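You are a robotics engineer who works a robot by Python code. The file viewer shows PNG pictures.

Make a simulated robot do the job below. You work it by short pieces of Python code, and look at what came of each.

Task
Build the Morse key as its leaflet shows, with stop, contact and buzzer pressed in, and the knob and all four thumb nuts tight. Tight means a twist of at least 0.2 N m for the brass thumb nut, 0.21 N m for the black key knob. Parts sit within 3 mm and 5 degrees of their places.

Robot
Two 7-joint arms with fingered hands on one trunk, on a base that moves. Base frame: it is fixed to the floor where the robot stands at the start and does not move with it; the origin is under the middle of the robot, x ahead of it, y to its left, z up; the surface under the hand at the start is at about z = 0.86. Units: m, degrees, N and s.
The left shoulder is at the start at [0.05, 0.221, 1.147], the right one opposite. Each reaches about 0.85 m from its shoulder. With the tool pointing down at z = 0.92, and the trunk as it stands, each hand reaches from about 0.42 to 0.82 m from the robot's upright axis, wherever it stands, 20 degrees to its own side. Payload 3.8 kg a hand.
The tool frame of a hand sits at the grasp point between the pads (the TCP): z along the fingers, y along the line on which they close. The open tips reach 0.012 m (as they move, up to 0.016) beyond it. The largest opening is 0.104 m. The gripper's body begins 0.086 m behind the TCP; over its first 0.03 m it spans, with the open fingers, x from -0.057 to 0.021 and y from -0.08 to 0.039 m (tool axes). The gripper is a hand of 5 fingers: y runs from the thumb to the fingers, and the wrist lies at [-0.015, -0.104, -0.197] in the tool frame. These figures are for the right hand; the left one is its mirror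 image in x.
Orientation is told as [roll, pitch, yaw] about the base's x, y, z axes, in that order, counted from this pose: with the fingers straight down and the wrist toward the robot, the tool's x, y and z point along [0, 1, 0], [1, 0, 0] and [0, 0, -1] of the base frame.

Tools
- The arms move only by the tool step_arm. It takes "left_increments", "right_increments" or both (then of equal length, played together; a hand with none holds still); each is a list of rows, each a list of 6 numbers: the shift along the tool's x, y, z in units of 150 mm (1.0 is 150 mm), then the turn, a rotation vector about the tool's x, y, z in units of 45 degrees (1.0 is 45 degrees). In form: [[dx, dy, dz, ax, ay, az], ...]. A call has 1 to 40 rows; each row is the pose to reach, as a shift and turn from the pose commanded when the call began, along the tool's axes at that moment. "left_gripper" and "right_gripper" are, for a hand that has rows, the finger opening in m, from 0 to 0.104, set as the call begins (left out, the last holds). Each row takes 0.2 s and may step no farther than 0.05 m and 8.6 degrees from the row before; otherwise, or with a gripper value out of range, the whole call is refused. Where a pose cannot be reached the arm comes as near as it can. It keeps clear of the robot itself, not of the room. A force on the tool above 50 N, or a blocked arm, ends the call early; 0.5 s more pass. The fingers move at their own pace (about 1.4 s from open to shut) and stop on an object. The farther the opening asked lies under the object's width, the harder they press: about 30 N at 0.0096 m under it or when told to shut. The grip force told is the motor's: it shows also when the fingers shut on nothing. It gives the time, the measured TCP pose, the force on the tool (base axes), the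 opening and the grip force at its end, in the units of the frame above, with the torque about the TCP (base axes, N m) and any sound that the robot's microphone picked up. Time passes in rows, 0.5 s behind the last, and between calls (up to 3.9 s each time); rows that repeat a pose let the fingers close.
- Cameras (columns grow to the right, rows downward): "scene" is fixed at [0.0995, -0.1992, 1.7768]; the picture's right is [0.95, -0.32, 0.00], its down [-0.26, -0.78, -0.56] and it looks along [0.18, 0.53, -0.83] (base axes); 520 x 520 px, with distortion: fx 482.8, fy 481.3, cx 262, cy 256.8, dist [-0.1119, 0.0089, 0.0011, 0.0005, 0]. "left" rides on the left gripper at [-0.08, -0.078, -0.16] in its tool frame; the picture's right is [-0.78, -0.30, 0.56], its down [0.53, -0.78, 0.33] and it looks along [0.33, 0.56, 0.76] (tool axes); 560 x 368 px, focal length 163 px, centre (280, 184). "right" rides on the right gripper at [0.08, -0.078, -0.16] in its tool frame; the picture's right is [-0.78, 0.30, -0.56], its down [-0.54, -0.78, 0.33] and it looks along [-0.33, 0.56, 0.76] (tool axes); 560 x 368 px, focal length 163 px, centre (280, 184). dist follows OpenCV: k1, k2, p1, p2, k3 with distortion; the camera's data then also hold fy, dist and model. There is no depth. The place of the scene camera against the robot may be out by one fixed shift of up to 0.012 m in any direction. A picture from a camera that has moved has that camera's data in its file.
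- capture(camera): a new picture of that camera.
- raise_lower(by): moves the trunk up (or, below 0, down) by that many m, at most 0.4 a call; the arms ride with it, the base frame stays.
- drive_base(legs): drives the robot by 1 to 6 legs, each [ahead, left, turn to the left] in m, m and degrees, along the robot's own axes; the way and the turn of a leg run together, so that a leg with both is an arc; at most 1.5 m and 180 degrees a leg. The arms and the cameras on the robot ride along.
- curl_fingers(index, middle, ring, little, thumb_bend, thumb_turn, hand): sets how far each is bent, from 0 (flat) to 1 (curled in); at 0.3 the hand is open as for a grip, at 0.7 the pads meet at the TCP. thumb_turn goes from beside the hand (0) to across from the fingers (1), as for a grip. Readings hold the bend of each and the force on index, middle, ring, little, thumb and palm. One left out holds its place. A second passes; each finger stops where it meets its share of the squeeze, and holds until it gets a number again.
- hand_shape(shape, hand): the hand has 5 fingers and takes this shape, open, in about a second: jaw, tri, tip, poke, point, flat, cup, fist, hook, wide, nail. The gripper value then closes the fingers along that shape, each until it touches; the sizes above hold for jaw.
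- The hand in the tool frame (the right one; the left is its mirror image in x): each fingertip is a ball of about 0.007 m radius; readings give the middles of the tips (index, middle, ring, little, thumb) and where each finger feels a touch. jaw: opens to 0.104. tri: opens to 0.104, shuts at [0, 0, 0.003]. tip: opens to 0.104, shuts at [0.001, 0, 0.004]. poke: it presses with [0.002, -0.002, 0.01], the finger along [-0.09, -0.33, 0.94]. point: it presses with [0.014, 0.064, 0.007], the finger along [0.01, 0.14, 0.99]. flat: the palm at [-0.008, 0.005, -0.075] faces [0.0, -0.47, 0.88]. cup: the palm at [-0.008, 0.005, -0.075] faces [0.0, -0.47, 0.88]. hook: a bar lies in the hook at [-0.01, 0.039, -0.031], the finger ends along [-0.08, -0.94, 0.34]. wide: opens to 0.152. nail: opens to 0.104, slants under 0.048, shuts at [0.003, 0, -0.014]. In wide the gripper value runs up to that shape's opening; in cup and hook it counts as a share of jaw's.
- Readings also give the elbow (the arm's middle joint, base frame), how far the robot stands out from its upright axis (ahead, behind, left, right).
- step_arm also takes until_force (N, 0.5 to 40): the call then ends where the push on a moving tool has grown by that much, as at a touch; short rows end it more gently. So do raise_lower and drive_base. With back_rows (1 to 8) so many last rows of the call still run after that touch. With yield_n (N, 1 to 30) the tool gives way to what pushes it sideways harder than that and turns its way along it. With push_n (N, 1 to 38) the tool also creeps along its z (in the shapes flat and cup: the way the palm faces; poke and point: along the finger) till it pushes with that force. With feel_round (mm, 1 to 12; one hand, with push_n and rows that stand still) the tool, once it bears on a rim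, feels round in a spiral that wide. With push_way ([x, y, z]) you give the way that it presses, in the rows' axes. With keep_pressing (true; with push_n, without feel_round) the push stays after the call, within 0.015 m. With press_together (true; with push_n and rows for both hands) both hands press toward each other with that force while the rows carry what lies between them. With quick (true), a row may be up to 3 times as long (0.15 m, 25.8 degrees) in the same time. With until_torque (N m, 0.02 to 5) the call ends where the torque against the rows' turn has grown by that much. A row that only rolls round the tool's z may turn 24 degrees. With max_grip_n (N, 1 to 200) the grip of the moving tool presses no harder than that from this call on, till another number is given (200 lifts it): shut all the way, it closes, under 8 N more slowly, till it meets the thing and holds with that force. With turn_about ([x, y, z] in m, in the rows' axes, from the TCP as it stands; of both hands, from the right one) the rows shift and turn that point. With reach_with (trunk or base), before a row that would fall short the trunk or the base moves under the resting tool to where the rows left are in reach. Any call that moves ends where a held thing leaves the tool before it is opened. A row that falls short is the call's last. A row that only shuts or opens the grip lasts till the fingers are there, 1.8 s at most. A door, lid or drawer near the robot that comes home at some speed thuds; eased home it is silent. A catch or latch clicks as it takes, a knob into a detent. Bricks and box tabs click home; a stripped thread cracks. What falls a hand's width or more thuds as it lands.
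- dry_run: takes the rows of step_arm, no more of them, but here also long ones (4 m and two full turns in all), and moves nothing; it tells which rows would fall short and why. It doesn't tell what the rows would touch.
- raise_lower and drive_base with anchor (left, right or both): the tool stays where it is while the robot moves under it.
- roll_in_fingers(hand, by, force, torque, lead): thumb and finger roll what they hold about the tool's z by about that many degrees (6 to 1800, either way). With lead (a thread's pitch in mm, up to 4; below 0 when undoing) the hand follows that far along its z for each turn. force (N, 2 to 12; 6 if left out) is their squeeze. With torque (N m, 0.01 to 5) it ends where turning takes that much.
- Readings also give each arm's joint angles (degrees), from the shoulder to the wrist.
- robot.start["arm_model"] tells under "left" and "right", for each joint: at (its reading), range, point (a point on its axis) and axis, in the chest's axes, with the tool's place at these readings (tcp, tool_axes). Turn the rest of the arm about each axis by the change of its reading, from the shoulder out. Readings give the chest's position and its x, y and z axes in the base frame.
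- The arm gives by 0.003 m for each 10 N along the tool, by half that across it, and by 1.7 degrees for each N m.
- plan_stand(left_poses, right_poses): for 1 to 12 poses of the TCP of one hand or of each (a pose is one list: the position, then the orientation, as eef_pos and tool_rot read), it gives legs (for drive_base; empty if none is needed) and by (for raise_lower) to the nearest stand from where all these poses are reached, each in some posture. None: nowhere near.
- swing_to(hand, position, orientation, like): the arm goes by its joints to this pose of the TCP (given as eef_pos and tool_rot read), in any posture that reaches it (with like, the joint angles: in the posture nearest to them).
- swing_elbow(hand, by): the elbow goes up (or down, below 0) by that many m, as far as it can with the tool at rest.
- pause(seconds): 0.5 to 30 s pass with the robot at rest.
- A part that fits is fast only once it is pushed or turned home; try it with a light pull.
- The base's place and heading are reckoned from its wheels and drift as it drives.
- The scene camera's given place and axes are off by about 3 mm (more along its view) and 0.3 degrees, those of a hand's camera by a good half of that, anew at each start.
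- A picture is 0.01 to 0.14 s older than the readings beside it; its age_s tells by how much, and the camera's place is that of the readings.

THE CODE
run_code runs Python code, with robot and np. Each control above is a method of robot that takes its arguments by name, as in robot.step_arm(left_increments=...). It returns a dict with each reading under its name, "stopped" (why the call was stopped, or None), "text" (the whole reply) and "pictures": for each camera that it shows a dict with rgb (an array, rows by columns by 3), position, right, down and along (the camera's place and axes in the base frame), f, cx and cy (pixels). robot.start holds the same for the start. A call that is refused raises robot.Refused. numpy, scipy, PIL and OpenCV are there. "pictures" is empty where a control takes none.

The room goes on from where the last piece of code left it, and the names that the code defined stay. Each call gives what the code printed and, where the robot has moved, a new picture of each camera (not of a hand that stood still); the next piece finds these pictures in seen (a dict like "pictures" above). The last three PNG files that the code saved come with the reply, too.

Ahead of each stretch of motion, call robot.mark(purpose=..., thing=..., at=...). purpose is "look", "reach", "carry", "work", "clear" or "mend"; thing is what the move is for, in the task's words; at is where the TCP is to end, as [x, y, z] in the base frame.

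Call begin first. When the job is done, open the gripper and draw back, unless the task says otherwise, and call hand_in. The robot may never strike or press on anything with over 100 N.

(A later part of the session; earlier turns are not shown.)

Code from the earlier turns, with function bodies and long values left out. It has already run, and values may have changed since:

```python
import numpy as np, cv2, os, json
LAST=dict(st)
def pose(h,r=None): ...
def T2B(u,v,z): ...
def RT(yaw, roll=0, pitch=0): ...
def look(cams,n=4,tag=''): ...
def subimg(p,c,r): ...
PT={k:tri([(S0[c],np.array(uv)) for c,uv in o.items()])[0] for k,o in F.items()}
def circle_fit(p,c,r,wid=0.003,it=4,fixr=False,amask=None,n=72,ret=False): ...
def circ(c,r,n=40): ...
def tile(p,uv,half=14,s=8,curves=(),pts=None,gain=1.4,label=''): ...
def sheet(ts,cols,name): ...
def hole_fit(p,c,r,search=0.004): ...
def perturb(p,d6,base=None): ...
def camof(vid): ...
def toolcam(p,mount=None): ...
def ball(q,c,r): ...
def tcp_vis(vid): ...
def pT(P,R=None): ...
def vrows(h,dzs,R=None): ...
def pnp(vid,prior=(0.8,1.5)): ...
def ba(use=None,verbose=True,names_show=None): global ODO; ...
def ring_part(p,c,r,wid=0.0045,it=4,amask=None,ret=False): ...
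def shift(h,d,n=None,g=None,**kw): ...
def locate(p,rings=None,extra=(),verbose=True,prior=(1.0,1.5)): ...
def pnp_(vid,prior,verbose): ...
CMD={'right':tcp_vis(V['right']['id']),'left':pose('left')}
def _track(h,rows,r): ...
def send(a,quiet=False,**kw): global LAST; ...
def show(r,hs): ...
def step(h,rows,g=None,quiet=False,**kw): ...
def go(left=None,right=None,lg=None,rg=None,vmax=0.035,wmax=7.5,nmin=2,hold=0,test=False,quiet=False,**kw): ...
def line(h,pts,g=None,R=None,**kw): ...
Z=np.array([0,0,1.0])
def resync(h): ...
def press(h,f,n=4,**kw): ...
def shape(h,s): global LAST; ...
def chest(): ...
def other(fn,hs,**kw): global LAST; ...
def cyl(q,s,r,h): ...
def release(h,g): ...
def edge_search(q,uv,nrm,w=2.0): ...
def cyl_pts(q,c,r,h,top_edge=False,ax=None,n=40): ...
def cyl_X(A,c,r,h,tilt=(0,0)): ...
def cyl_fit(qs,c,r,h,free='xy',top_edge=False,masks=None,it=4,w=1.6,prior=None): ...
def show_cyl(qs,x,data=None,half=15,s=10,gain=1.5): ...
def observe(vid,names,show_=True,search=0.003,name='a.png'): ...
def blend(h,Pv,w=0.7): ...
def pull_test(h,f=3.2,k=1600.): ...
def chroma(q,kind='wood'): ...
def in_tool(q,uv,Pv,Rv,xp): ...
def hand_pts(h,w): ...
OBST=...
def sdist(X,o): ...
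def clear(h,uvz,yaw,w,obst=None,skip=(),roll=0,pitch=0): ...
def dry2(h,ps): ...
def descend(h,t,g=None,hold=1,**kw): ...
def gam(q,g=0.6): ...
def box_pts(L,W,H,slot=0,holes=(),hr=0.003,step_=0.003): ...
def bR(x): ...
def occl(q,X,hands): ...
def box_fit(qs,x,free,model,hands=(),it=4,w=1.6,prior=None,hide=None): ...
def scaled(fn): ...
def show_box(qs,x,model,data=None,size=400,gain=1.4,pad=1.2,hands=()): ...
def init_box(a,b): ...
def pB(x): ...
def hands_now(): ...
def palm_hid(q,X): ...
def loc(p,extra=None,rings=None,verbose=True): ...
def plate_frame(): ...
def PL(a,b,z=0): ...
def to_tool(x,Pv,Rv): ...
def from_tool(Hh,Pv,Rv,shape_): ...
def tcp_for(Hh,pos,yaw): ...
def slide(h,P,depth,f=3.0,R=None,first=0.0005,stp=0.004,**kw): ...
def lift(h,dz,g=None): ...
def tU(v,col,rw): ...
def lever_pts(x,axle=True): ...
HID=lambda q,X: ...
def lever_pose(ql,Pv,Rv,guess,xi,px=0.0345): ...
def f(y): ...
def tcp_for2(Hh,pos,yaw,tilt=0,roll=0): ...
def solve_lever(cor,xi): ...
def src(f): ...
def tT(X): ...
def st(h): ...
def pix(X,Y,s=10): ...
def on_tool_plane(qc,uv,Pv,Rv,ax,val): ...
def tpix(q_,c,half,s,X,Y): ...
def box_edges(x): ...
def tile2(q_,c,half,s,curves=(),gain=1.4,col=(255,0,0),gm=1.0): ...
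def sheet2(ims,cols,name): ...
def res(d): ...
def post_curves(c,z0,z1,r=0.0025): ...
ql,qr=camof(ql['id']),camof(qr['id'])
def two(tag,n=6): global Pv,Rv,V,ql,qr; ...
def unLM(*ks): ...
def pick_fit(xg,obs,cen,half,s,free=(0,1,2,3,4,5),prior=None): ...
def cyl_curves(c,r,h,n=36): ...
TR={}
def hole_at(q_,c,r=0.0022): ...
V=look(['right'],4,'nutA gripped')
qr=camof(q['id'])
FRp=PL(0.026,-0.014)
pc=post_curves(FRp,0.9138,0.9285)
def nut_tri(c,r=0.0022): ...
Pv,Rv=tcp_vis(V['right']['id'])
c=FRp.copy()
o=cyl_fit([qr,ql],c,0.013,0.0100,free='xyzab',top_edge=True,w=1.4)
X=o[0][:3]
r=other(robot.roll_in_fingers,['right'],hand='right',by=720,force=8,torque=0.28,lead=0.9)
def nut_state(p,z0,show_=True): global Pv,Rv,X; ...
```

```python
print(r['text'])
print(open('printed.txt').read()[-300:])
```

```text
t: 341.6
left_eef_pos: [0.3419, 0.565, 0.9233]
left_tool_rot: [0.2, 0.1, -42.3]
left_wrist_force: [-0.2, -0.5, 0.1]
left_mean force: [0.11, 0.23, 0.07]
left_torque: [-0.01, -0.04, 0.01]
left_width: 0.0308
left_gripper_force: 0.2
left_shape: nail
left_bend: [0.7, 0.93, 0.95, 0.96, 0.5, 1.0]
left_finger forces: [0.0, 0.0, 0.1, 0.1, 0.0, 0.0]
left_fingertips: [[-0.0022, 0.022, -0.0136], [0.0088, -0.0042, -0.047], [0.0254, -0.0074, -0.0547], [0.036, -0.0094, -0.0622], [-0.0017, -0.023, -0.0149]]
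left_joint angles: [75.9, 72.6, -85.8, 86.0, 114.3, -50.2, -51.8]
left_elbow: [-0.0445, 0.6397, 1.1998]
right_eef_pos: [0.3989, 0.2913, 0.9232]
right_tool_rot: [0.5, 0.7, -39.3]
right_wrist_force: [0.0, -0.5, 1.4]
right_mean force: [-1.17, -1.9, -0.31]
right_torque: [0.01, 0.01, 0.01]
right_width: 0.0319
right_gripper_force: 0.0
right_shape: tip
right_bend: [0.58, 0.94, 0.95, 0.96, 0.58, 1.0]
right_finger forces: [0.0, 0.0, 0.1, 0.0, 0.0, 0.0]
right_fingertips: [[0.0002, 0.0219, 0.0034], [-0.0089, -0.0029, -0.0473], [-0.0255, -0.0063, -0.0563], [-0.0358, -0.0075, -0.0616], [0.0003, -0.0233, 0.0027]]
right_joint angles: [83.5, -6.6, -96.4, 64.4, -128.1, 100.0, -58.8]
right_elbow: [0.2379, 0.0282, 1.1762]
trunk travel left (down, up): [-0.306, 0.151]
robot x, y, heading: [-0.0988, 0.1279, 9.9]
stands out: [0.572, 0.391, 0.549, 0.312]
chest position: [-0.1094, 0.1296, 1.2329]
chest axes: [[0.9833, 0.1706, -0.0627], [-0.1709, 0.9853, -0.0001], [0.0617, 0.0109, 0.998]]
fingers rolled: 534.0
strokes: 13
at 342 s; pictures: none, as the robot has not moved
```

```python
print(dry2('right',[(Pv+Z*0.004,RT(-70)),(Pv+Z*0.004,RT(-90))]))
CMD['right']=(Pv,pose('right')[1])
r=line('right',[Pv+Z*0.004+Rv@np.array([0.0006,0,0])],R=RT(-57))
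r=step('right',[[0]*6],g=0.0,max_grip_n=24)
print(st('right'))
def twist(h,deg,stp=1.5,tq=0.27,about=(0,-0.001,0)):
    n=int(round(abs(deg)/stp)); rows=[[0,0,0,0,0,np.sign(deg)*stp*(i+1)/45] for i in range(n)]
    y0=pT(*pose(h))[1][2]
    r=other(robot.step_arm,[h],**{h+'_increments':rows},until_torque=tq,turn_about=list(about))
    CMD[h]=pose(h)
    print('turned',round(y0-pT(*pose(h))[1][2],1),'torque',LAST[h+'_torque'],st(h))
    return r
r=twist('right',24)
```

```text
['right hand would fall short: row 1, 2 (row 1: joint 2 at its end (1 is at the shoulder); short by 0.003 m and 49.0 degrees; no clear posture reaches the last pose from here; it does with the base 0.1 m ahead and 0.0 to the left and the trunk moved by -0.15; it does with the tool turned by [19.0, -23.0, 0.0] degrees about the base axes; with reach_with the robot looks for a place from which the rows are in reach)']
right uvz=[0.4686 0.1564 0.9295] rot=[  0.   -0.4 -57.2] F=[0.3, -0.3, 0.0] Tq=[0.02, -0.02, -0.01] w=0.0320 grip=0.1 ff=[0.0, 0.0, 0.0, 0.1, 0.1, 0.0] q= [84, -7, -97, 64, -128, 101, -59]
   t 342.4 stopped: None {} []
   meas-cmd mm [-1.3 -0.6  2.4]
right uvz=[0.4686 0.1565 0.9294] rot=[ -0.   -0.4 -57.1] F=[0.5, 0.2, -0.5] Tq=[0.0, 0.0, 0.09] w=0.0196 grip=21.1 ff=[21.1, 0.0, 0.0, 0.1, 20.9, 0.1] q= [84, -7, -97, 64, -128, 101, -59]
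   t 343.7 stopped: None {'left_mean force': [-0.19, -0.04, 0.16], 'right_mean force': [0.0, -0.29, 0.05], 'right_touch': [[0.0011, 0.0122, 0.0049], None, None, None, [-0.0001, -0.0133, 0.003]]} []
   meas-cmd mm [-1.4 -0.4  2.3]
{'right_wrist_force': [0.5, 0.2, -0.5], 'right_width': 0.0196, 'right_gripper_force': 21.1, 'right_finger forces': [21.1, 0.0, 0.0, 0.1, 20.9, 0.1], 'right_fingertips': [[0.0012, 0.0157, 0.0042], [-0.0093, -0.0039, -0.0522], [-0.0251, -0.0076, -0.0605], [-0.0367, -0.0065, -0.0659], [-0.0007, -0.0179, 0.003]], 'right_touch': [[0.0011, 0.0122, 0.0049], None, None, None, [-0.0001, -0.0133, 0.003]]}
right uvz=[0.474  0.15   0.9278] rot=[  0.3  -0.7 -81.4] F=[12.5, -6.6, 0.7] Tq=[-0.01, -0.02, 0.02] w=0.0098 grip=24.6 ff=[25.2, 0.0, 0.0, 0.0, 0.1, 0.0] q= [82, -19, -94, 41, -125, 108, -48]
   t 349.4 stopped: None {'right_touch': [[0.0019, 0.0058, 0.0013], None, None, None, None]} []
   elbow right [0.2205, 0.0166, 1.1755] meas-cmd [ 4.1 -7.   0.7]
turned 24.3 torque [-0.01, -0.02, 0.02] {'right_wrist_force': [12.5, -6.6, 0.7], 'right_width': 0.0098, 'right_gripper_force': 24.6, 'right_finger forces': [25.2, 0.0, 0.0, 0.0, 0.1, 0.0], 'right_fingertips': [[0.0022, 0.009, 0.0022], [-0.0081, -0.0028, -0.0588], [-0.0251, -0.0031, -0.0652], [-0.0368, -0.006, -0.07], [0.0109, 0.0064, -0.0052]], 'right_touch': [[0.0019, 0.0058, 0.0013], None, None, None, None]}
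at 349 s; pictures: scene, right
```

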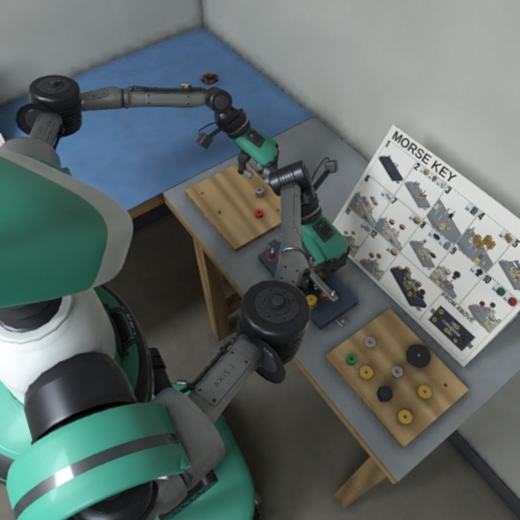

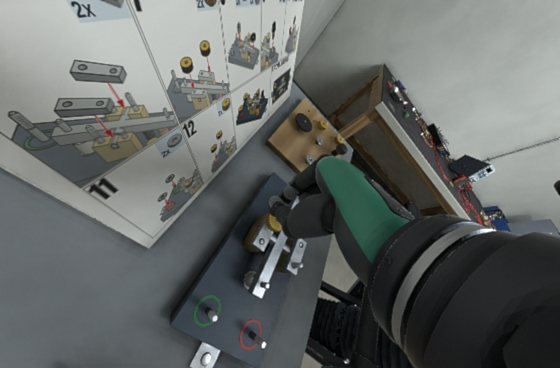

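```python
V=look(['left','right'],6,'slipped')
loc(V['left']); ql=camof(V['left']['id']); qr=V['right']
c=FRp.copy(); c[2]=0.925
sheet2([tile2(qr,c,40,8,gain=1.8),tile2(ql,c,40,8,gain=1.8)],2,'a.png')
print(r['text'][-700:])
```

```text
loc 141 left [-0.8  0.4  0.6  0.1  0.1 -0.1] {'ring_green': 0.09, 'ring_red': 0.02, 'red': 0.12, 'weight': 0.16, 'buzzP': 0.08}
0.98]
right_finger forces: [25.2, 0.0, 0.0, 0.0, 0.1, 0.0]
right_fingertips: [[0.0022, 0.009, 0.0022], [-0.0081, -0.0028, -0.0588], [-0.0251, -0.0031, -0.0652], [-0.0368, -0.006, -0.07], [0.0109, 0.0064, -0.0052]]
right_touch: [[0.0019, 0.0058, 0.0013], -, -, -, -]
right_joint angles: [82.1, -18.8, -93.9, 40.6, -124.8, 107.6, -48.5]
right_elbow: [0.205, 0.0829, 1.1755]
right joints allow a turn about the tool's z of: [0.0, -130.0]
trunk travel left (down, up): [-0.306, 0.151]
robot x, y, heading: [-0.0988, 0.1278, 9.9]
stands out: [0.573, 0.391, 0.548, 0.312]
chest position: [-0.1068, 0.1279, 1.2324]
chest axes: [[0.9833, 0.1701, -0.0646], [-0.1704, 0.9854, 0.0008], [0.0638, 0.0103, 0.9979]]
at 349 s; pictures: a.png
```

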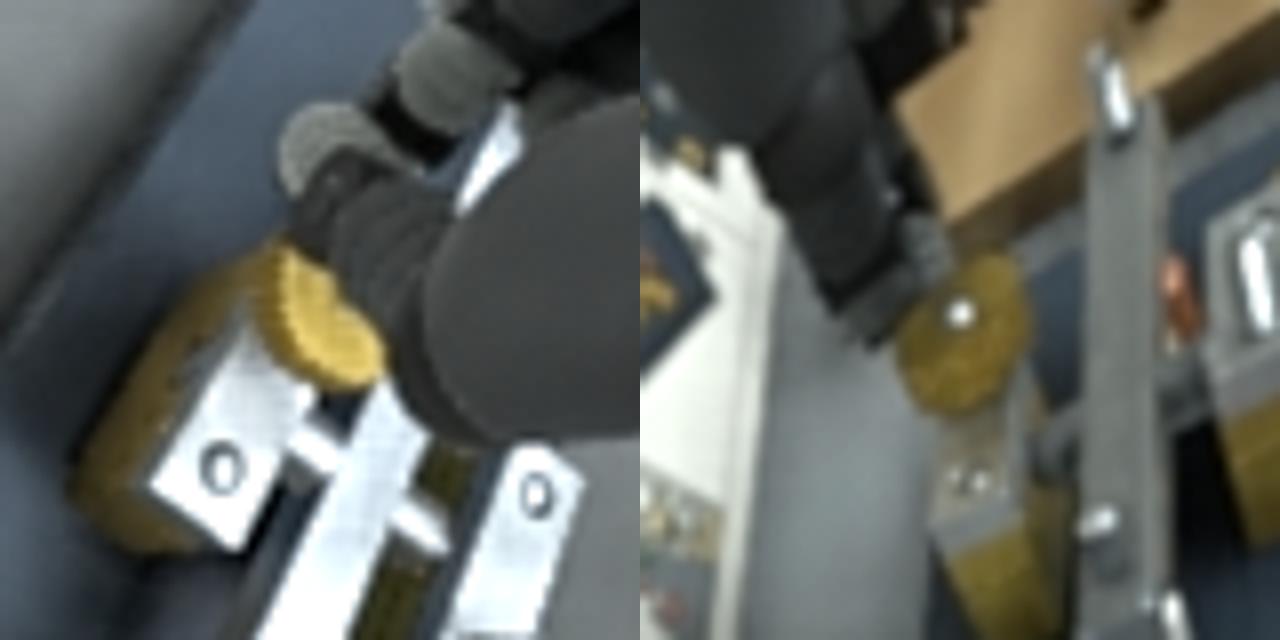

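```python
robot.mark(purpose='mend',thing='brass thumb nut',at=list(FRp*np.array([1,1,0])+Z*0.941))
r=other(robot.step_arm,['right'],right_increments=[[0,0,-d/0.15,0,0,0] for d in (0.0,0.002,0.008,0.015)],right_gripper=0.0,max_grip_n=1.5)
print(st('right'))
CMD['right']=pose('right')
Rp=RT(15)
hov=FRp.copy(); hov[2]=0.942; hov=hov-Rp@np.array([0,-0.001,0])
go(right=[(hov,Rp)],rg=0.036,test=True)
```

```text
right uvz=[0.4701 0.158  0.9423] rot=[  0.   -0.5 -81. ] F=[0.4, -0.2, -0.4] Tq=[-0.01, -0.02, -0.03] w=0.0000 grip=2.2 ff=[0.0, 0.0, 0.0, 0.0, 0.0, 0.1] q= [84, -18, -93, 42, -124, 109, -48]
   t 351.0 stopped: stopped in row 4 (right hand): the held thing left the tool; the commanded pose is now the measured one {} []
   elbow right [0.2228, 0.0104, 1.1786] meas-cmd [-4.   8.  14.5]
{'right_wrist_force': [0.4, -0.2, -0.4], 'right_width': 0.0, 'right_gripper_force': 2.2, 'right_finger forces': [0.0, 0.0, 0.0, 0.0, 0.0, 0.1], 'right_fingertips': [[0.0025, 0.0054, 0.004], [-0.0079, -0.0044, -0.0474], [-0.0251, -0.007, -0.0561], [-0.0365, -0.0072, -0.0623], [0.0, -0.0076, 0.0031]]}
16 rows: ['every row is in reach']
at 351 s; pictures: scene, right
```

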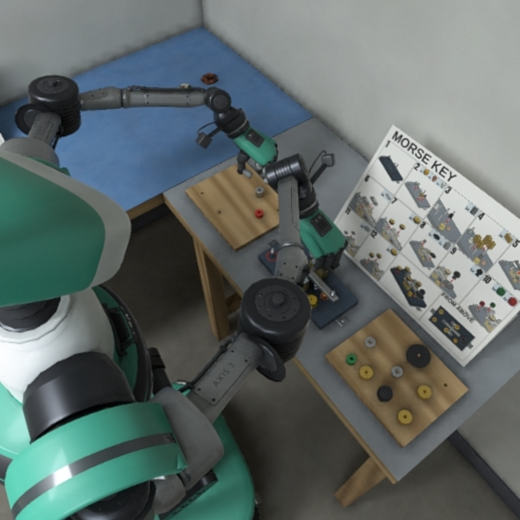

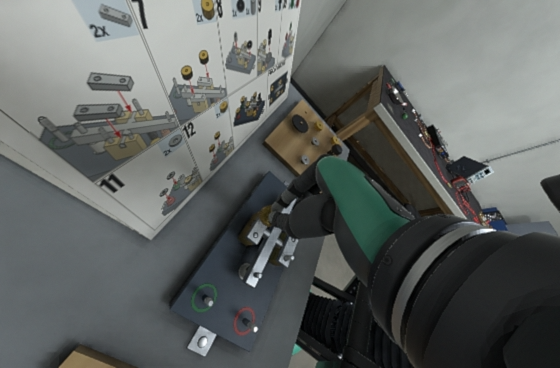

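```python
hov[2]=0.943
r=go(right=[(hov,Rp)],rg=0.036,hold=1)
nut_state(FRp,0.928)
print(st('right'))
```

```text
right uvz=[0.4693 0.1581 0.9441] rot=[-0.3  0.1 14.9] F=[-0.2, -0.5, 0.4] Tq=[0.0, -0.01, 0.02] w=0.0353 grip=0.0 ff=[0.0, 0.0, 0.0, 0.0, 0.0, 0.0] q= [91, 17, -102, 92, -127, 58, -114]
   t 355.2 stopped: None {} []
   meas-cmd mm [-1.5  0.2  1.1]
loc 143 left [-0.3  0.4  0.7  0.4  0.5  1.2] {'ring_green': 0.02, 'ring_red': 0.01, 'red': 0.18, 'weight': 0.13, 'buzzP': 0.01}
loc 144 right [ 0.6 -0.2  1.3 -0.7  0.1 -1.3] {'ring_green': 0.33, 'ring_red': 0.31, 'red': 0.07, 'weight': 0.36, 'buzzP': 0.18, 'washA': 0.1, 'washB': 0.33, 'green': 0.42}
vis ([0.4696, 0.158, 0.943], [-0.22, -0.03, 15.01])
nut top [0.47   0.1575 0.928 ] [-0.82160897 -0.55056807] in tool [-0.0005  0.0002  0.015 ]
{'right_wrist_force': [-0.2, -0.5, 0.4], 'right_width': 0.0353, 'right_gripper_force': 0.0, 'right_finger forces': [0.0, 0.0, 0.0, 0.0, 0.0, 0.0], 'right_fingertips': [[-0.0004, 0.0252, 0.0047], [-0.0079, -0.0044, -0.0474], [-0.0251, -0.007, -0.0561], [-0.0357, -0.0091, -0.0624], [0.0004, -0.0261, 0.0033]]}
at 355 s; pictures: scene, right, a.png
```

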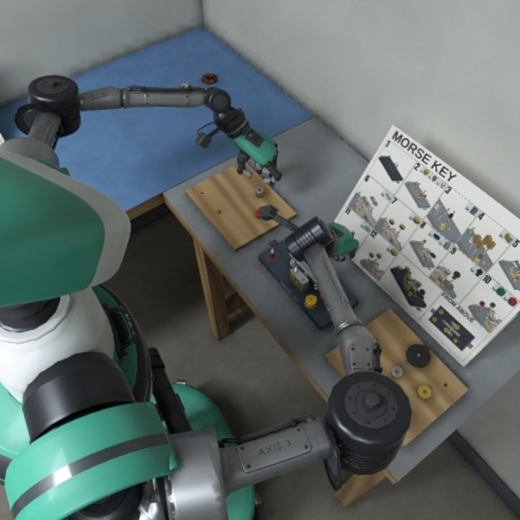

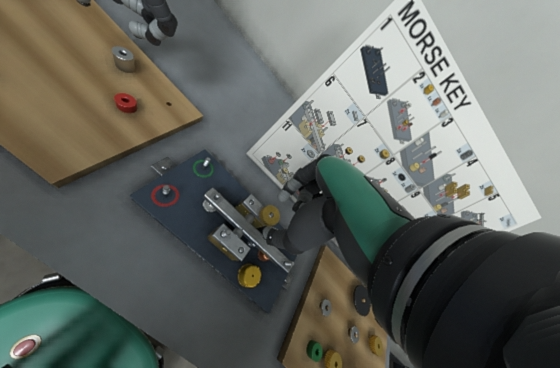

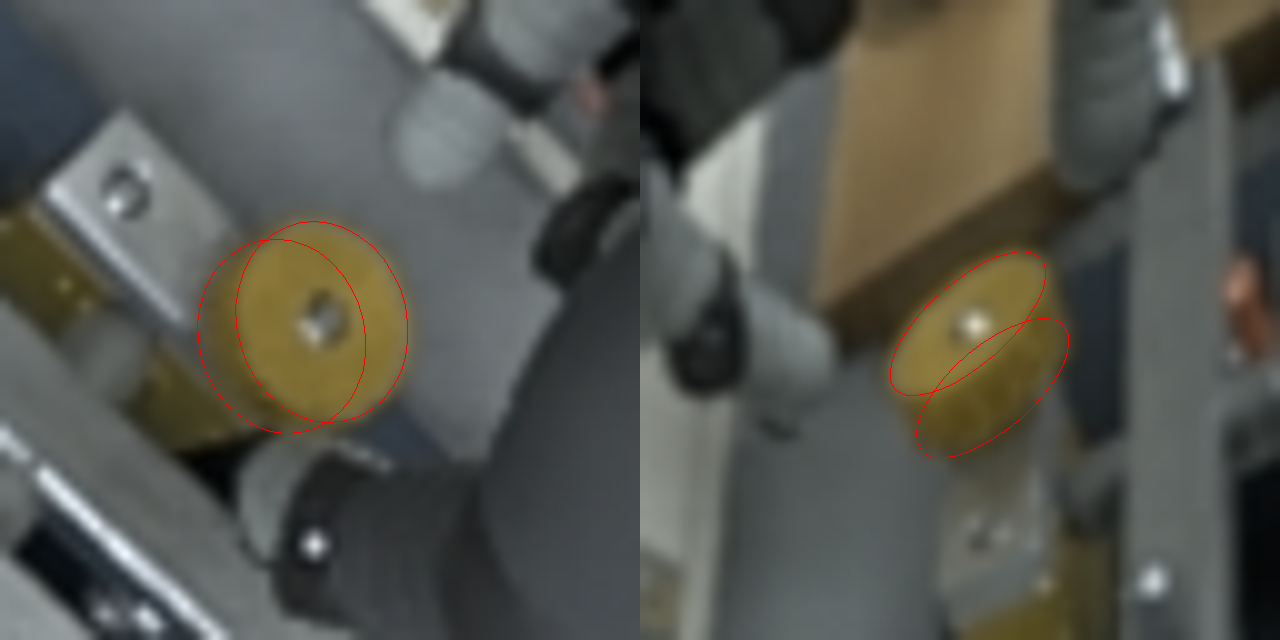

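```python
robot.mark(purpose='work',thing='brass thumb nut',at=list(FRp*np.array([1,1,0])+Z*0.926))
CMD['right']=(Pv,CMD['right'][1])
tgt=FRp-Rv@np.array([0.0002,-0.0008,0]); tgt[2]=0.9256
descend('right',tgt,hold=0)
V=look(['right'],4,'regrip'); loc(V['right']); Pv,Rv=tcp_vis(V['right']['id']); print('vis',pT(Pv,Rv),'nut in tool',Rv.T@(X-Pv))
nt=Rv.T@(X-Pv)
if abs(nt[0])<0.0013 and -0.004<nt[2]<-0.0005:
    r=step('right',[[0]*6],g=0.0,max_grip_n=28)
    print(st('right'))
    def twist(h,deg,stp=1.5,tq=0.27,about=(0,-0.001,0)):
        n=int(round(abs(deg)/stp)); rows=[[0,0,0,0,0,np.sign(deg)*stp*(i+1)/45] for i in range(n)]
        y0=pT(*pose(h))[1][2]
        r=other(robot.step_arm,[h],**{h+'_increments':rows},until_torque=tq,turn_about=list(about))
        y1=pT(*pose(h))[1][2]
        CMD[h]=(CMD[h][0],pose(h)[1])
        print('turned',round(y0-y1,1),'torque',LAST[h+'_torque'],st(h))
        return r
    r=twist('right',7.5,tq=0.26)
```

```text
right uvz=[0.4715 0.1559 0.9268] rot=[-0.3  0.1 14.9] F=[0.6, 0.4, 0.1] Tq=[0.01, 0.01, 0.0] w=0.0353 grip=0.1 ff=[0.0, 0.1, 0.0, 0.0, 0.0, 0.1] q= [89, 17, -102, 90, -129, 57, -114]
   t 356.2 stopped: None {} []
   meas-cmd mm [ 0.9 -1.7  1.2]
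loc 145 right [-1.2 -1.6  0.4 -0.7 -1.3 -0.4] {'ring_green': 0.16, 'ring_red': 0.03, 'red': 0.69, 'weight': 0.04, 'buzzP': 0.24, 'washA': 0.4, 'washB': 0.14}
vis ([0.4718, 0.156, 0.9257], [-0.27, -0.01, 14.98]) nut in tool [ 0.00196113 -0.00135116 -0.00228592]
at 356 s; pictures: scene, right
```

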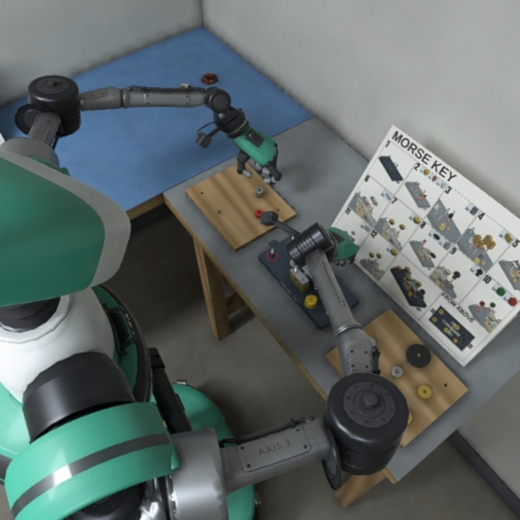

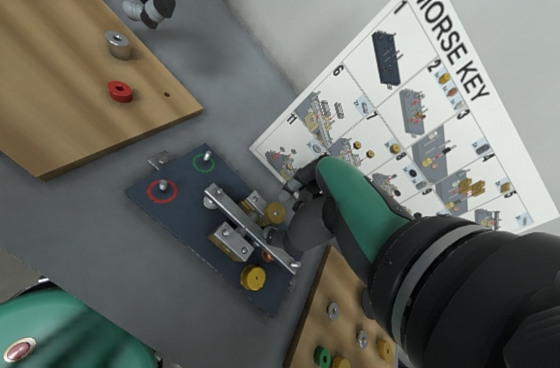

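```python
def twist(h,deg,stp=1.5,tq=0.27,about=(0,-0.001,0)):
    n=int(round(abs(deg)/stp)); rows=[[0,0,0,0,0,np.sign(deg)*stp*(i+1)/45] for i in range(n)]
    y0=pT(*pose(h))[1][2]
    r=other(robot.step_arm,[h],**{h+'_increments':rows},until_torque=tq,turn_about=list(about))
    y1=pT(*pose(h))[1][2]
    CMD[h]=(CMD[h][0],pose(h)[1])
    print('turned',round(y0-y1,1),'torque',LAST[h+'_torque'],st(h))
    return r
CMD['right']=(Pv,CMD['right'][1])
r=line('right',[Pv+Rv@np.array([0.0014,-0.0003,0])])
r=step('right',[[0]*6],g=0.0,max_grip_n=28)
print(st('right'))
r=twist('right',7.5,tq=0.26)
```

```text
right uvz=[0.469  0.1571 0.9266] rot=[-0.2  0.  15. ] F=[0.9, 0.0, -0.2] Tq=[-0.02, 0.01, 0.02] w=0.0353 grip=0.0 ff=[0.0, 0.1, 0.0, 0.0, 0.0, 0.0] q= [90, 17, -102, 91, -129, 57, -114]
   t 356.9 stopped: None {} []
   meas-cmd mm [-2.2 -0.2  0.9]
right uvz=[0.4702 0.1563 0.9253] rot=[-0.1  0.  14.7] F=[0.1, -1.6, 0.0] Tq=[-0.01, 0.01, -0.08] w=0.0173 grip=28.3 ff=[25.7, 0.0, 0.1, 0.0, 26.4, 0.0] q= [89, 17, -102, 91, -129, 57, -114]
   t 358.4 stopped: None {'left_mean force': [-0.1, 0.15, 0.1], 'right_mean force': [-0.13, -0.38, -0.1], 'right_touch': [[0.0004, 0.012, 0.004], None, None, None, [0.0001, -0.0134, 0.0035]]} []
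   meas-cmd mm [-1.  -1.  -0.4]
{'right_wrist_force': [0.1, -1.6, 0.0], 'right_width': 0.0173, 'right_gripper_force': 28.3, 'right_finger forces': [25.7, 0.0, 0.1, 0.0, 26.4, 0.0], 'right_fingertips': [[0.001, 0.0146, 0.0036], [-0.008, -0.004, -0.0521], [-0.0246, -0.0068, -0.0604], [-0.0358, -0.0075, -0.0657], [0.001, -0.0175, 0.0033]], 'right_touch': [[0.0004, 0.012, 0.004], None, None, None, [0.0001, -0.0134, 0.0035]]}
right uvz=[0.4702 0.158  0.9262] rot=[ 0.  -0.2  7.6] F=[0.0, -1.3, 0.4] Tq=[-0.04, 0.02, -0.01] w=0.0166 grip=28.0 ff=[26.4, 0.1, 0.1, 0.0, 27.4, 0.0] q= [89, 15, -102, 90, -131, 62, -106]
   t 359.9 stopped: None {'right_touch': [[0.001, 0.0125, 0.0035], None, None, None, [-0.0023, -0.0127, 0.0028]]} []
   elbow right [0.2225, -0.1559, 1.2012] meas-cmd [-0.9  0.8  0.5]
turned 7.1 torque [-0.04, 0.02, -0.01] {'right_wrist_force': [0.0, -1.3, 0.4], 'right_width': 0.0166, 'right_gripper_force': 28.0, 'right_finger forces': [26.4, 0.1, 0.1, 0.0, 27.4, 0.0], 'right_fingertips': [[0.0008, 0.015, 0.0044], [-0.0081, -0.0018, -0.0596], [-0.0246, -0.0043, -0.0668], [-0.0368, -0.0064, -0.0705], [-0.0026, -0.0181, 0.0038]], 'right_touch': [[0.001, 0.0125, 0.0035], None, None, None, [-0.0023, -0.0127, 0.0028]]}
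at 360 s; pictures: scene, right
```

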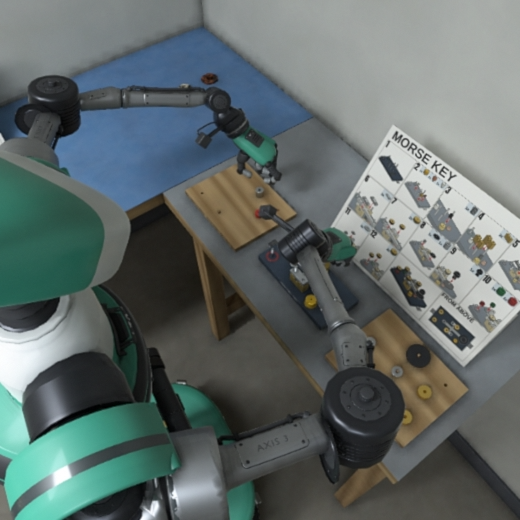

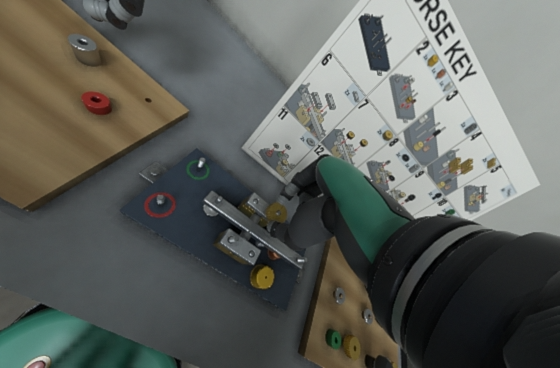

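```python
TW=[]
for i in range(4):
    r=twist('right',4.5,tq=0.2)
    ft=np.array(LAST['right_fingertips']); tq=LAST['right_torque'][2]
    TW.append((pT(*pose('right'))[1][2],tq,ft[0],ft[4]))
    if tq>=0.25 or abs(ft[4][0])>0.0075 or abs(ft[0][0])>0.008 or ft[4][2]<0.0005 or r['stopped']: break
for t_ in TW: print(t_)
```

```text
right uvz=[0.47   0.1582 0.9264] rot=[ 0.2 -0.2  3.1] F=[-0.5, -1.0, 0.6] Tq=[-0.01, 0.01, 0.05] w=0.0164 grip=28.2 ff=[26.7, 0.0, 0.0, 0.0, 26.9, 0.0] q= [89, 14, -102, 90, -132, 65, -101]
   t 360.8 stopped: None {'right_touch': [[0.0012, 0.0122, 0.004], None, None, None, [-0.0023, -0.0127, 0.0032]]} []
   elbow right [0.2253, -0.1519, 1.1995] meas-cmd [-1.1  0.9  0.7]
turned 4.5 torque [-0.01, 0.01, 0.05] {'right_wrist_force': [-0.5, -1.0, 0.6], 'right_width': 0.0164, 'right_gripper_force': 28.2, 'right_finger forces': [26.7, 0.0, 0.0, 0.0, 26.9, 0.0], 'right_fingertips': [[0.0008, 0.015, 0.0044], [-0.0081, -0.0018, -0.0596], [-0.0246, -0.0043, -0.0668], [-0.0368, -0.0064, -0.0705], [-0.0025, -0.0185, 0.0032]], 'right_touch': [[0.0012, 0.0122, 0.004], None, None, None, [-0.0023, -0.0127, 0.0032]]}
right uvz=[0.4699 0.158  0.9265] rot=[-0.   0.1 -1.3] F=[2.9, 1.3, -0.1] Tq=[0.02, -0.05, 0.14] w=0.0162 grip=27.7 ff=[28.9, 0.0, 0.0, 0.1, 25.7, 0.0] q= [89, 13, -102, 89, -132, 68, -97]
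   t 361.9 stopped: None {'right_touch': [[0.0018, 0.012, 0.0039], None, None, None, [-0.0017, -0.0132, 0.0025]]} []
   elbow right [0.225, -0.1461, 1.2029] meas-cmd [-1.2  0.8  0.8]
turned 4.4 torque [0.02, -0.05, 0.14] {'right_wrist_force': [2.9, 1.3, -0.1], 'right_width': 0.0162, 'right_gripper_force': 27.7, 'right_finger forces': [28.9, 0.0, 0.0, 0.1, 25.7, 0.0], 'right_fingertips': [[0.0014, 0.0162, 0.0042], [-0.0081, -0.0018, -0.0596], [-0.0246, -0.0043, -0.0668], [-0.0368, -0.0064, -0.0705], [-0.0039, -0.0168, 0.0026]], 'right_touch': [[0.0018, 0.012, 0.0039], None, None, None, [-0.0017, -0.0132, 0.0025]]}
right uvz=[0.4701 0.1577 0.9262] rot=[ 0.1 -0.1 -5.4] F=[0.7, 0.8, 0.3] Tq=[0.0, 0.0, 0.27] w=0.0167 grip=28.0 ff=[30.4, 0.0, 0.1, 0.0, 29.2, 0.1] q= [88, 12, -102, 88, -133, 71, -94]
   t 362.9 stopped: None {'right_touch': [[0.0014, 0.0119, 0.0043], None, None, None, [-0.002, -0.0125, 0.0026]]} []
   elbow right [0.227, -0.1389, 1.1974] meas-cmd [-1.   0.5  0.5]
turned 4.1 torque [0.0, 0.0, 0.27] {'right_wrist_force': [0.7, 0.8, 0.3], 'right_width': 0.0167, 'right_gripper_force': 28.0, 'right_finger forces': [30.4, 0.0, 0.1, 0.0, 29.2, 0.1], 'right_fingertips': [[0.0012, 0.0149, 0.0038], [-0.0081, -0.0018, -0.0596], [-0.0246, -0.0043, -0.0668], [-0.0368, -0.0064, -0.0705], [-0.0037, -0.0173, 0.0023]], 'right_touch': [[0.0014, 0.0119, 0.0043], None, None, None, [-0.002, -0.0125, 0.0026]]}
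(3.1, 0.05, array([0.0008, 0.015 , 0.0044]), array([-0.0025, -0.0185,  0.0032]))
(-1.3, 0.14, array([0.0014, 0.0162, 0.0042]), array([-0.0039, -0.0168,  0.0026]))
(-5.4, 0.27, array([0.0012, 0.0149, 0.0038]), array([-0.0037, -0.0173,  0.0023]))
at 363 s; pictures: scene, right
```

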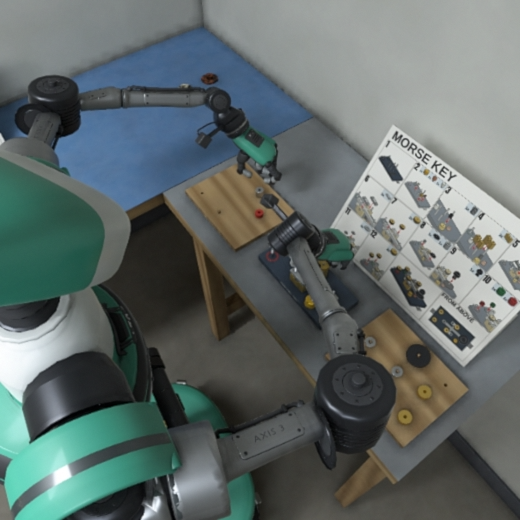

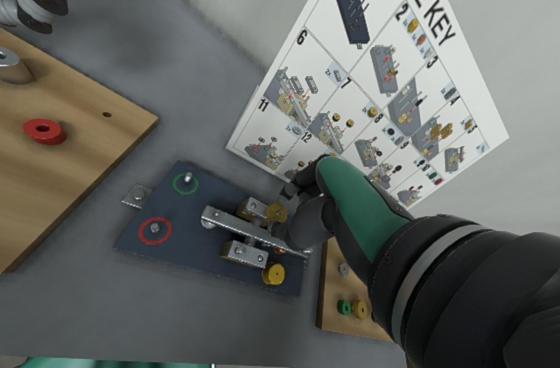

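```python
r=other(robot.pause,['right'],seconds=0.5)
print(LAST['right_torque'], st('right'))
```

```text
right uvz=[0.47   0.1567 0.9262] rot=[ 0.  -0.1 -5.4] F=[0.8, 0.8, 0.5] Tq=[0.0, -0.04, 0.27] w=0.0163 grip=28.1 ff=[30.3, 0.0, 0.1, 0.0, 29.2, 0.0] q= [88, 12, -102, 88, -133, 71, -94]
   t 363.4 stopped: None {'left_mean force': [0.31, -0.42, 0.31], 'right_mean force': [0.97, 1.22, 0.53], 'right_touch': [[0.0016, 0.0124, 0.0037], None, None, None, [-0.0018, -0.0128, 0.0032]]} []
   elbow right [0.227, -0.1389, 1.1974] meas-cmd [-1.1 -0.5  0.5]
[0.0, -0.04, 0.27] {'right_wrist_force': [0.8, 0.8, 0.5], 'right_width': 0.0163, 'right_gripper_force': 28.1, 'right_finger forces': [30.3, 0.0, 0.1, 0.0, 29.2, 0.0], 'right_fingertips': [[0.0012, 0.0149, 0.0038], [-0.0081, -0.0018, -0.0596], [-0.0246, -0.0043, -0.0668], [-0.0368, -0.0064, -0.0705], [-0.0017, -0.0171, 0.0027]], 'right_touch': [[0.0016, 0.0124, 0.0037], None, None, None, [-0.0018, -0.0128, 0.0032]]}
at 363 s; pictures: scene
```

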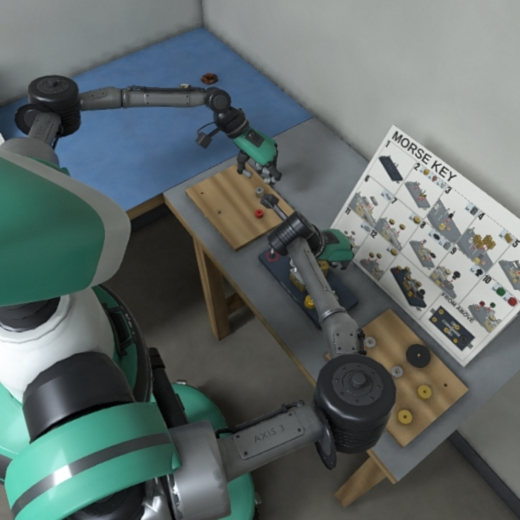

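```python
OBST['nutFR']=('c',0.4698,0.1577,0.013,0.914,0.928); TR.pop('nutA',None)
for k in ('nutB','nutC','nutD'):
    c=tT(PT[k])
    for yaw in (0,15,30): print(k,yaw,clear('right',(c[0],c[1],0.888),yaw,0.036,obst=TR,skip=(k,)))
for yaw in (30,15,0,-20): print(yaw,clear('right',(0.4178,0.1857,0.926),yaw,0.034,obst=OBST,skip=('NL',)))
c=tT(PT['nutB'])
print(dry2('right',[(T2B(0.47,0.158,0.95),RT(-5)),(T2B(c[0],c[1],0.92),RT(20)),(T2B(c[0],c[1],0.888),RT(20)),(T2B(0.4178,0.1857,0.96),RT(20)),(T2B(0.4178,0.1857,0.925),RT(20)),(T2B(0.4178,0.1857,0.925),RT(-20))]))
```

```text
nutB 0 [(14.4, 'knob', 'ring'), (21.5, 'washB', 'index'), (26.4, 'green', 'thumb')]
nutB 15 [(16.1, 'knob', 'ring'), (21.5, 'washA', 'index'), (25.3, 'green', 'index')]
nutB 30 [(16.4, 'washA', 'index'), (19.2, 'green', 'index'), (19.8, 'knob', 'ring')]
nutC 0 [(15.9, 'nutD', 'thumb'), (29.2, 'disc', 'index'), (29.6, 'knob', 'thumb')]
nutC 15 [(15.2, 'nutD', 'thumb'), (20.6, 'disc', 'index'), (37.5, 'knob', 'thumb')]
nutC 30 [(13.4, 'disc', 'index'), (18.1, 'nutD', 'thumb'), (41.6, 'washB', 'index')]
nutD 0 [(11.9, 'nutC', 'index'), (35.0, 'knob', 'thumb'), (58.2, 'washB', 'index')]
nutD 15 [(11.0, 'nutC', 'index'), (32.4, 'knob', 'index'), (49.6, 'washB', 'index')]
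nutD 30 [(14.9, 'nutC', 'index'), (26.0, 'knob', 'index'), (42.5, 'washB', 'index')]
30 [(6.5, 'lever', 'index'), (7.4, 'capN', 'thumb'), (12.3, 'pin', 'index')]
15 [(6.5, 'lever', 'index'), (9.4, 'capN', 'thumb'), (13.0, 'capF', 'index')]
0 [(6.5, 'lever', 'index'), (10.1, 'capN', 'thumb'), (12.3, 'capF', 'index')]
-20 [(5.8, 'nutFR', 'index'), (6.5, 'lever', 'index'), (8.9, 'capN', 'thumb')]
['every row is in reach']
at 363 s; pictures: scene
```

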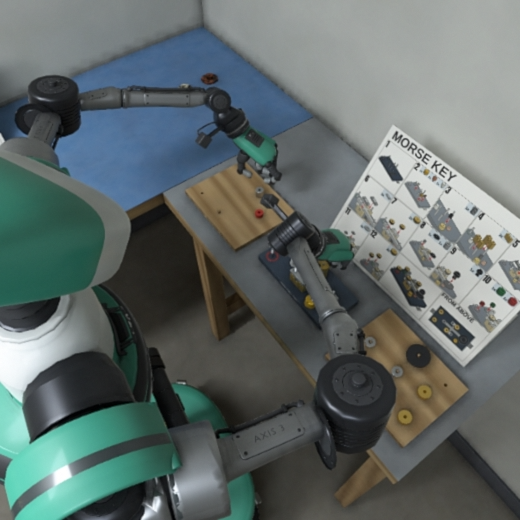

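```python
robot.mark(purpose='clear',thing='brass thumb nut',at=list(CMD['right'][0]+Z*0.03))
release('right',0.036)
cN=tT(PT['nutB']); c=tT(CMD['right'][0])
robot.mark(purpose='reach',thing='second brass thumb nut',at=list(T2B(cN[0],cN[1],0.888)))
r=go(right=[(T2B(c[0],c[1],0.955),RT(-5)),(T2B(c[0]-0.005,c[1]-0.02,0.98),RT(0)),(T2B(cN[0]+0.004,cN[1]+0.012,0.97),RT(20)),(T2B(cN[0],cN[1],0.912),RT(22))],vmax=0.04,hold=1)
def one(h,tag,n=6):
    global V,Pv,Rv,qr,ql
    V=look([h],n,tag); loc(V[h]); Pv,Rv=tcp_vis(V[h]['id']); print('vis',pT(Pv,Rv))
    q_=camof(V[h]['id'])
    if h=='right': qr=q_
    else: ql=q_
    return q_
one('right','over nutB')
hf=hole_fit(qr,PT['nutB'],0.0022); print('nut',tT(hf[1]),tT(PT['nutB']),'in tool',Rv.T@(hf[1]-Pv))
sheet2([tile2(qr,PT['nutB'],40,8,cyl_curves(PT['nutB'],0.013,0.0105))],1,'a.png')
```

```text
right uvz=[0.47   0.1566 0.9261] rot=[ 0.  -0.2 -5.9] F=[-0.3, 0.7, -0.2] Tq=[0.01, -0.01, -0.03] w=0.0354 grip=0.0 ff=[0.0, 0.1, 0.0, 0.0, 0.0, 0.0] q= [88, 11, -102, 88, -133, 71, -93]
   t 364.9 stopped: None {'left_mean force': [0.18, 0.12, 0.3], 'right_mean force': [0.44, 0.34, 0.49]} []
   meas-cmd mm [-1.1 -0.6  0.4]
right uvz=[ 0.3935 -0.0648  0.9106] rot=[ 0.   0.  21.4] F=[0.2, 0.2, -0.1] Tq=[0.02, 0.03, -0.02] w=0.0354 grip=0.2 ff=[0.0, 0.0, 0.0, 0.0, 0.0, 0.0] q= [89, 62, -106, 116, -125, 42, -139]
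   t 367.5 stopped: None {} []
   meas-cmd mm [-1.7  2.  -1.4]
loc 146 right [-0.1  1.2 -0.2 -1.8 -1.3 -1.3] {'buzzP': 0.05, 'nutD': 0.21, 'washA': 0.17, 'green': 0.14}
vis ([0.3926, -0.0646, 0.9114], [-0.02, -0.1, 21.4])
nut [ 0.39502579 -0.06634152  0.88838996] [ 0.39519463 -0.06685589  0.88838996] in tool [-0.00250304  0.00161376  0.02306066]
at 367 s; pictures: scene, right, a.png
```

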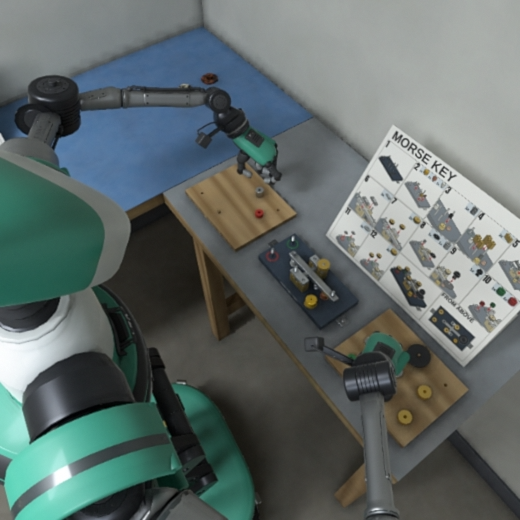

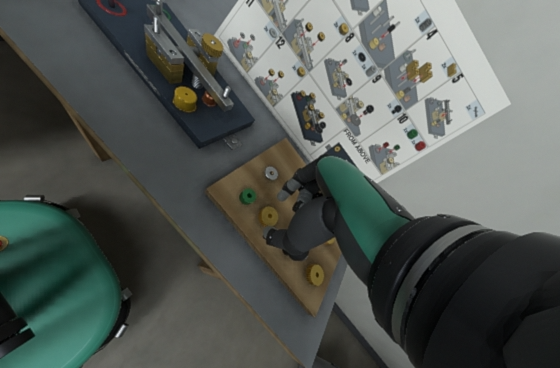

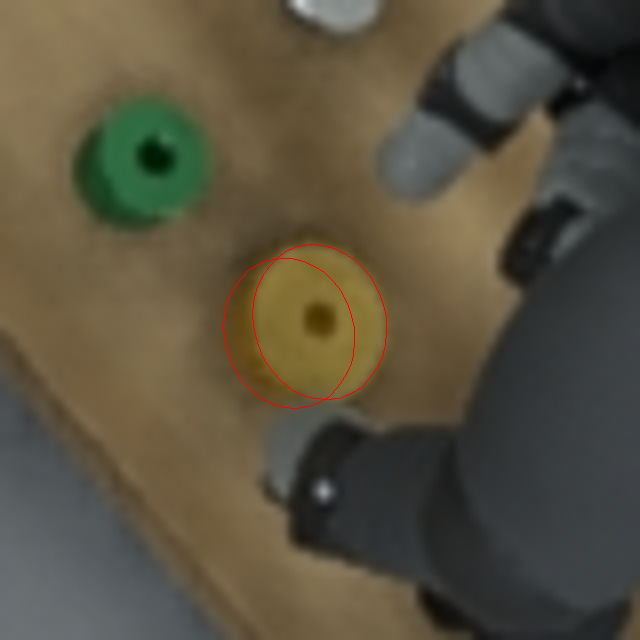

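```python
def pick_round(h,c,ztcp,off=(0.0003,-0.0008),grip=9,tol=0.0013,w=0.55,hole=0.0022,name=None):
    global Pv,Rv
    blend(h,Pv,w)
    Rg=CMD[h][1]
    tgt=c-Rg@np.array([off[0],off[1],0]); tgt[2]=ztcp
    descend(h,tgt,hold=0)
    if name: unLM(name); TR.pop(name,None)
    q_=one(h,'at '+str(name),4)
    cc=c
    if hole:
        hf=hole_fit(q_,c,hole); 
        if np.linalg.norm(hf[1]-c)<0.002: cc=hf[1]
    nt=Rv.T@(cc-Pv); print('in tool',np.round(nt,4))
    e=np.array([nt[0]-off[0],nt[1]-off[1],Pv[2]-ztcp])
    if abs(e[0])>tol or abs(e[1])>0.003 or abs(e[2])>0.0015:
        CMD[h]=(Pv,CMD[h][1]); line(h,[Pv+Rv@(e*np.array([0.8,0.5,0.8]))])
    r=step(h,[[0]*6],g=0.0,max_grip_n=grip)
    print(st(h))
    q_=one(h,'gripped '+str(name),4)
    if hole:
        hf=hole_fit(q_,c,hole); cc=hf[1]
    nt=Rv.T@(cc-Pv); print('in tool',np.round(nt,4))
    return nt,cc
nutT,cc=pick_round('right',hf[1].copy(),0.8875,name='nutB')
sheet2([tile2(qr,cc,32,10,cyl_curves(cc,0.013,0.0105))],1,'a.png')
```

```text
right uvz=[ 0.3941 -0.0637  0.8874] rot=[ 0.   0.  21.4] F=[0.2, -0.5, 0.7] Tq=[0.01, 0.02, 0.02] w=0.0354 grip=0.1 ff=[0.0, 0.0, 0.1, 0.0, 0.0, 0.1] q= [86, 60, -107, 114, -129, 40, -137]
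   t 368.7 stopped: None {} []
   meas-cmd mm [-1.8  2.6 -0.1]
loc 147 right [-0.3 -0.5  0.8 -1.7 -0.1 -0.8] {'buzzP': 0.09, 'nutD': 0.05, 'washA': 0.1, 'green': 0.13}
vis ([0.3945, -0.064, 0.887], [0.01, -0.08, 21.41])
in tool [-0.0028 -0.0005 -0.0014]
right uvz=[ 0.3961 -0.0669  0.8885] rot=[ 0.   0.  21.4] F=[0.4, -0.1, -0.5] Tq=[0.04, -0.02, -0.04] w=0.0354 grip=0.0 ff=[0.0, 0.0, 0.1, 0.0, 0.0, 0.0] q= [86, 60, -107, 113, -128, 39, -138]
   t 369.2 stopped: None {} []
   meas-cmd mm [ 0.6 -0.7  1.1]
right uvz=[ 0.3961 -0.0669  0.8886] rot=[ 0.   0.  21.4] F=[0.0, 0.6, -0.7] Tq=[0.03, -0.02, -0.02] w=0.0195 grip=9.1 ff=[8.7, 0.0, 0.0, 0.1, 8.6, 0.1] q= [86, 60, -107, 113, -128, 39, -138]
   t 370.7 stopped: None {'left_mean force': [-0.15, -0.25, 0.08], 'right_mean force': [0.09, 0.17, 0.4], 'right_touch': [[0.0004, 0.011, 0.0041], None, None, None, [-0.0008, -0.0148, 0.0026]]} []
   meas-cmd mm [ 0.6 -0.7  1.2]
{'right_wrist_force': [0.0, 0.6, -0.7], 'right_width': 0.0195, 'right_gripper_force': 9.1, 'right_finger forces': [8.7, 0.0, 0.0, 0.1, 8.6, 0.1], 'right_fingertips': [[-0.0002, 0.0154, 0.004], [-0.0087, -0.0042, -0.0523], [-0.0249, -0.0071, -0.0609], [-0.0353, -0.007, -0.0655], [0.0002, -0.0199, 0.0033]], 'right_touch': [[0.0004, 0.011, 0.0041], None, None, None, [-0.0008, -0.0148, 0.0026]]}
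loc 148 right [-0.5  0.7  0.7 -0.6 -0.5 -0.1] {'buzzP': 0.03, 'nutD': 0.03, 'washA': 0.03, 'green': 0.05}
vis ([0.3957, -0.0671, 0.8881], [-0.02, -0.02, 21.42])
in tool [ 0.0001 -0.0011 -0.0003]
at 371 s; pictures: scene, right, a.png
```

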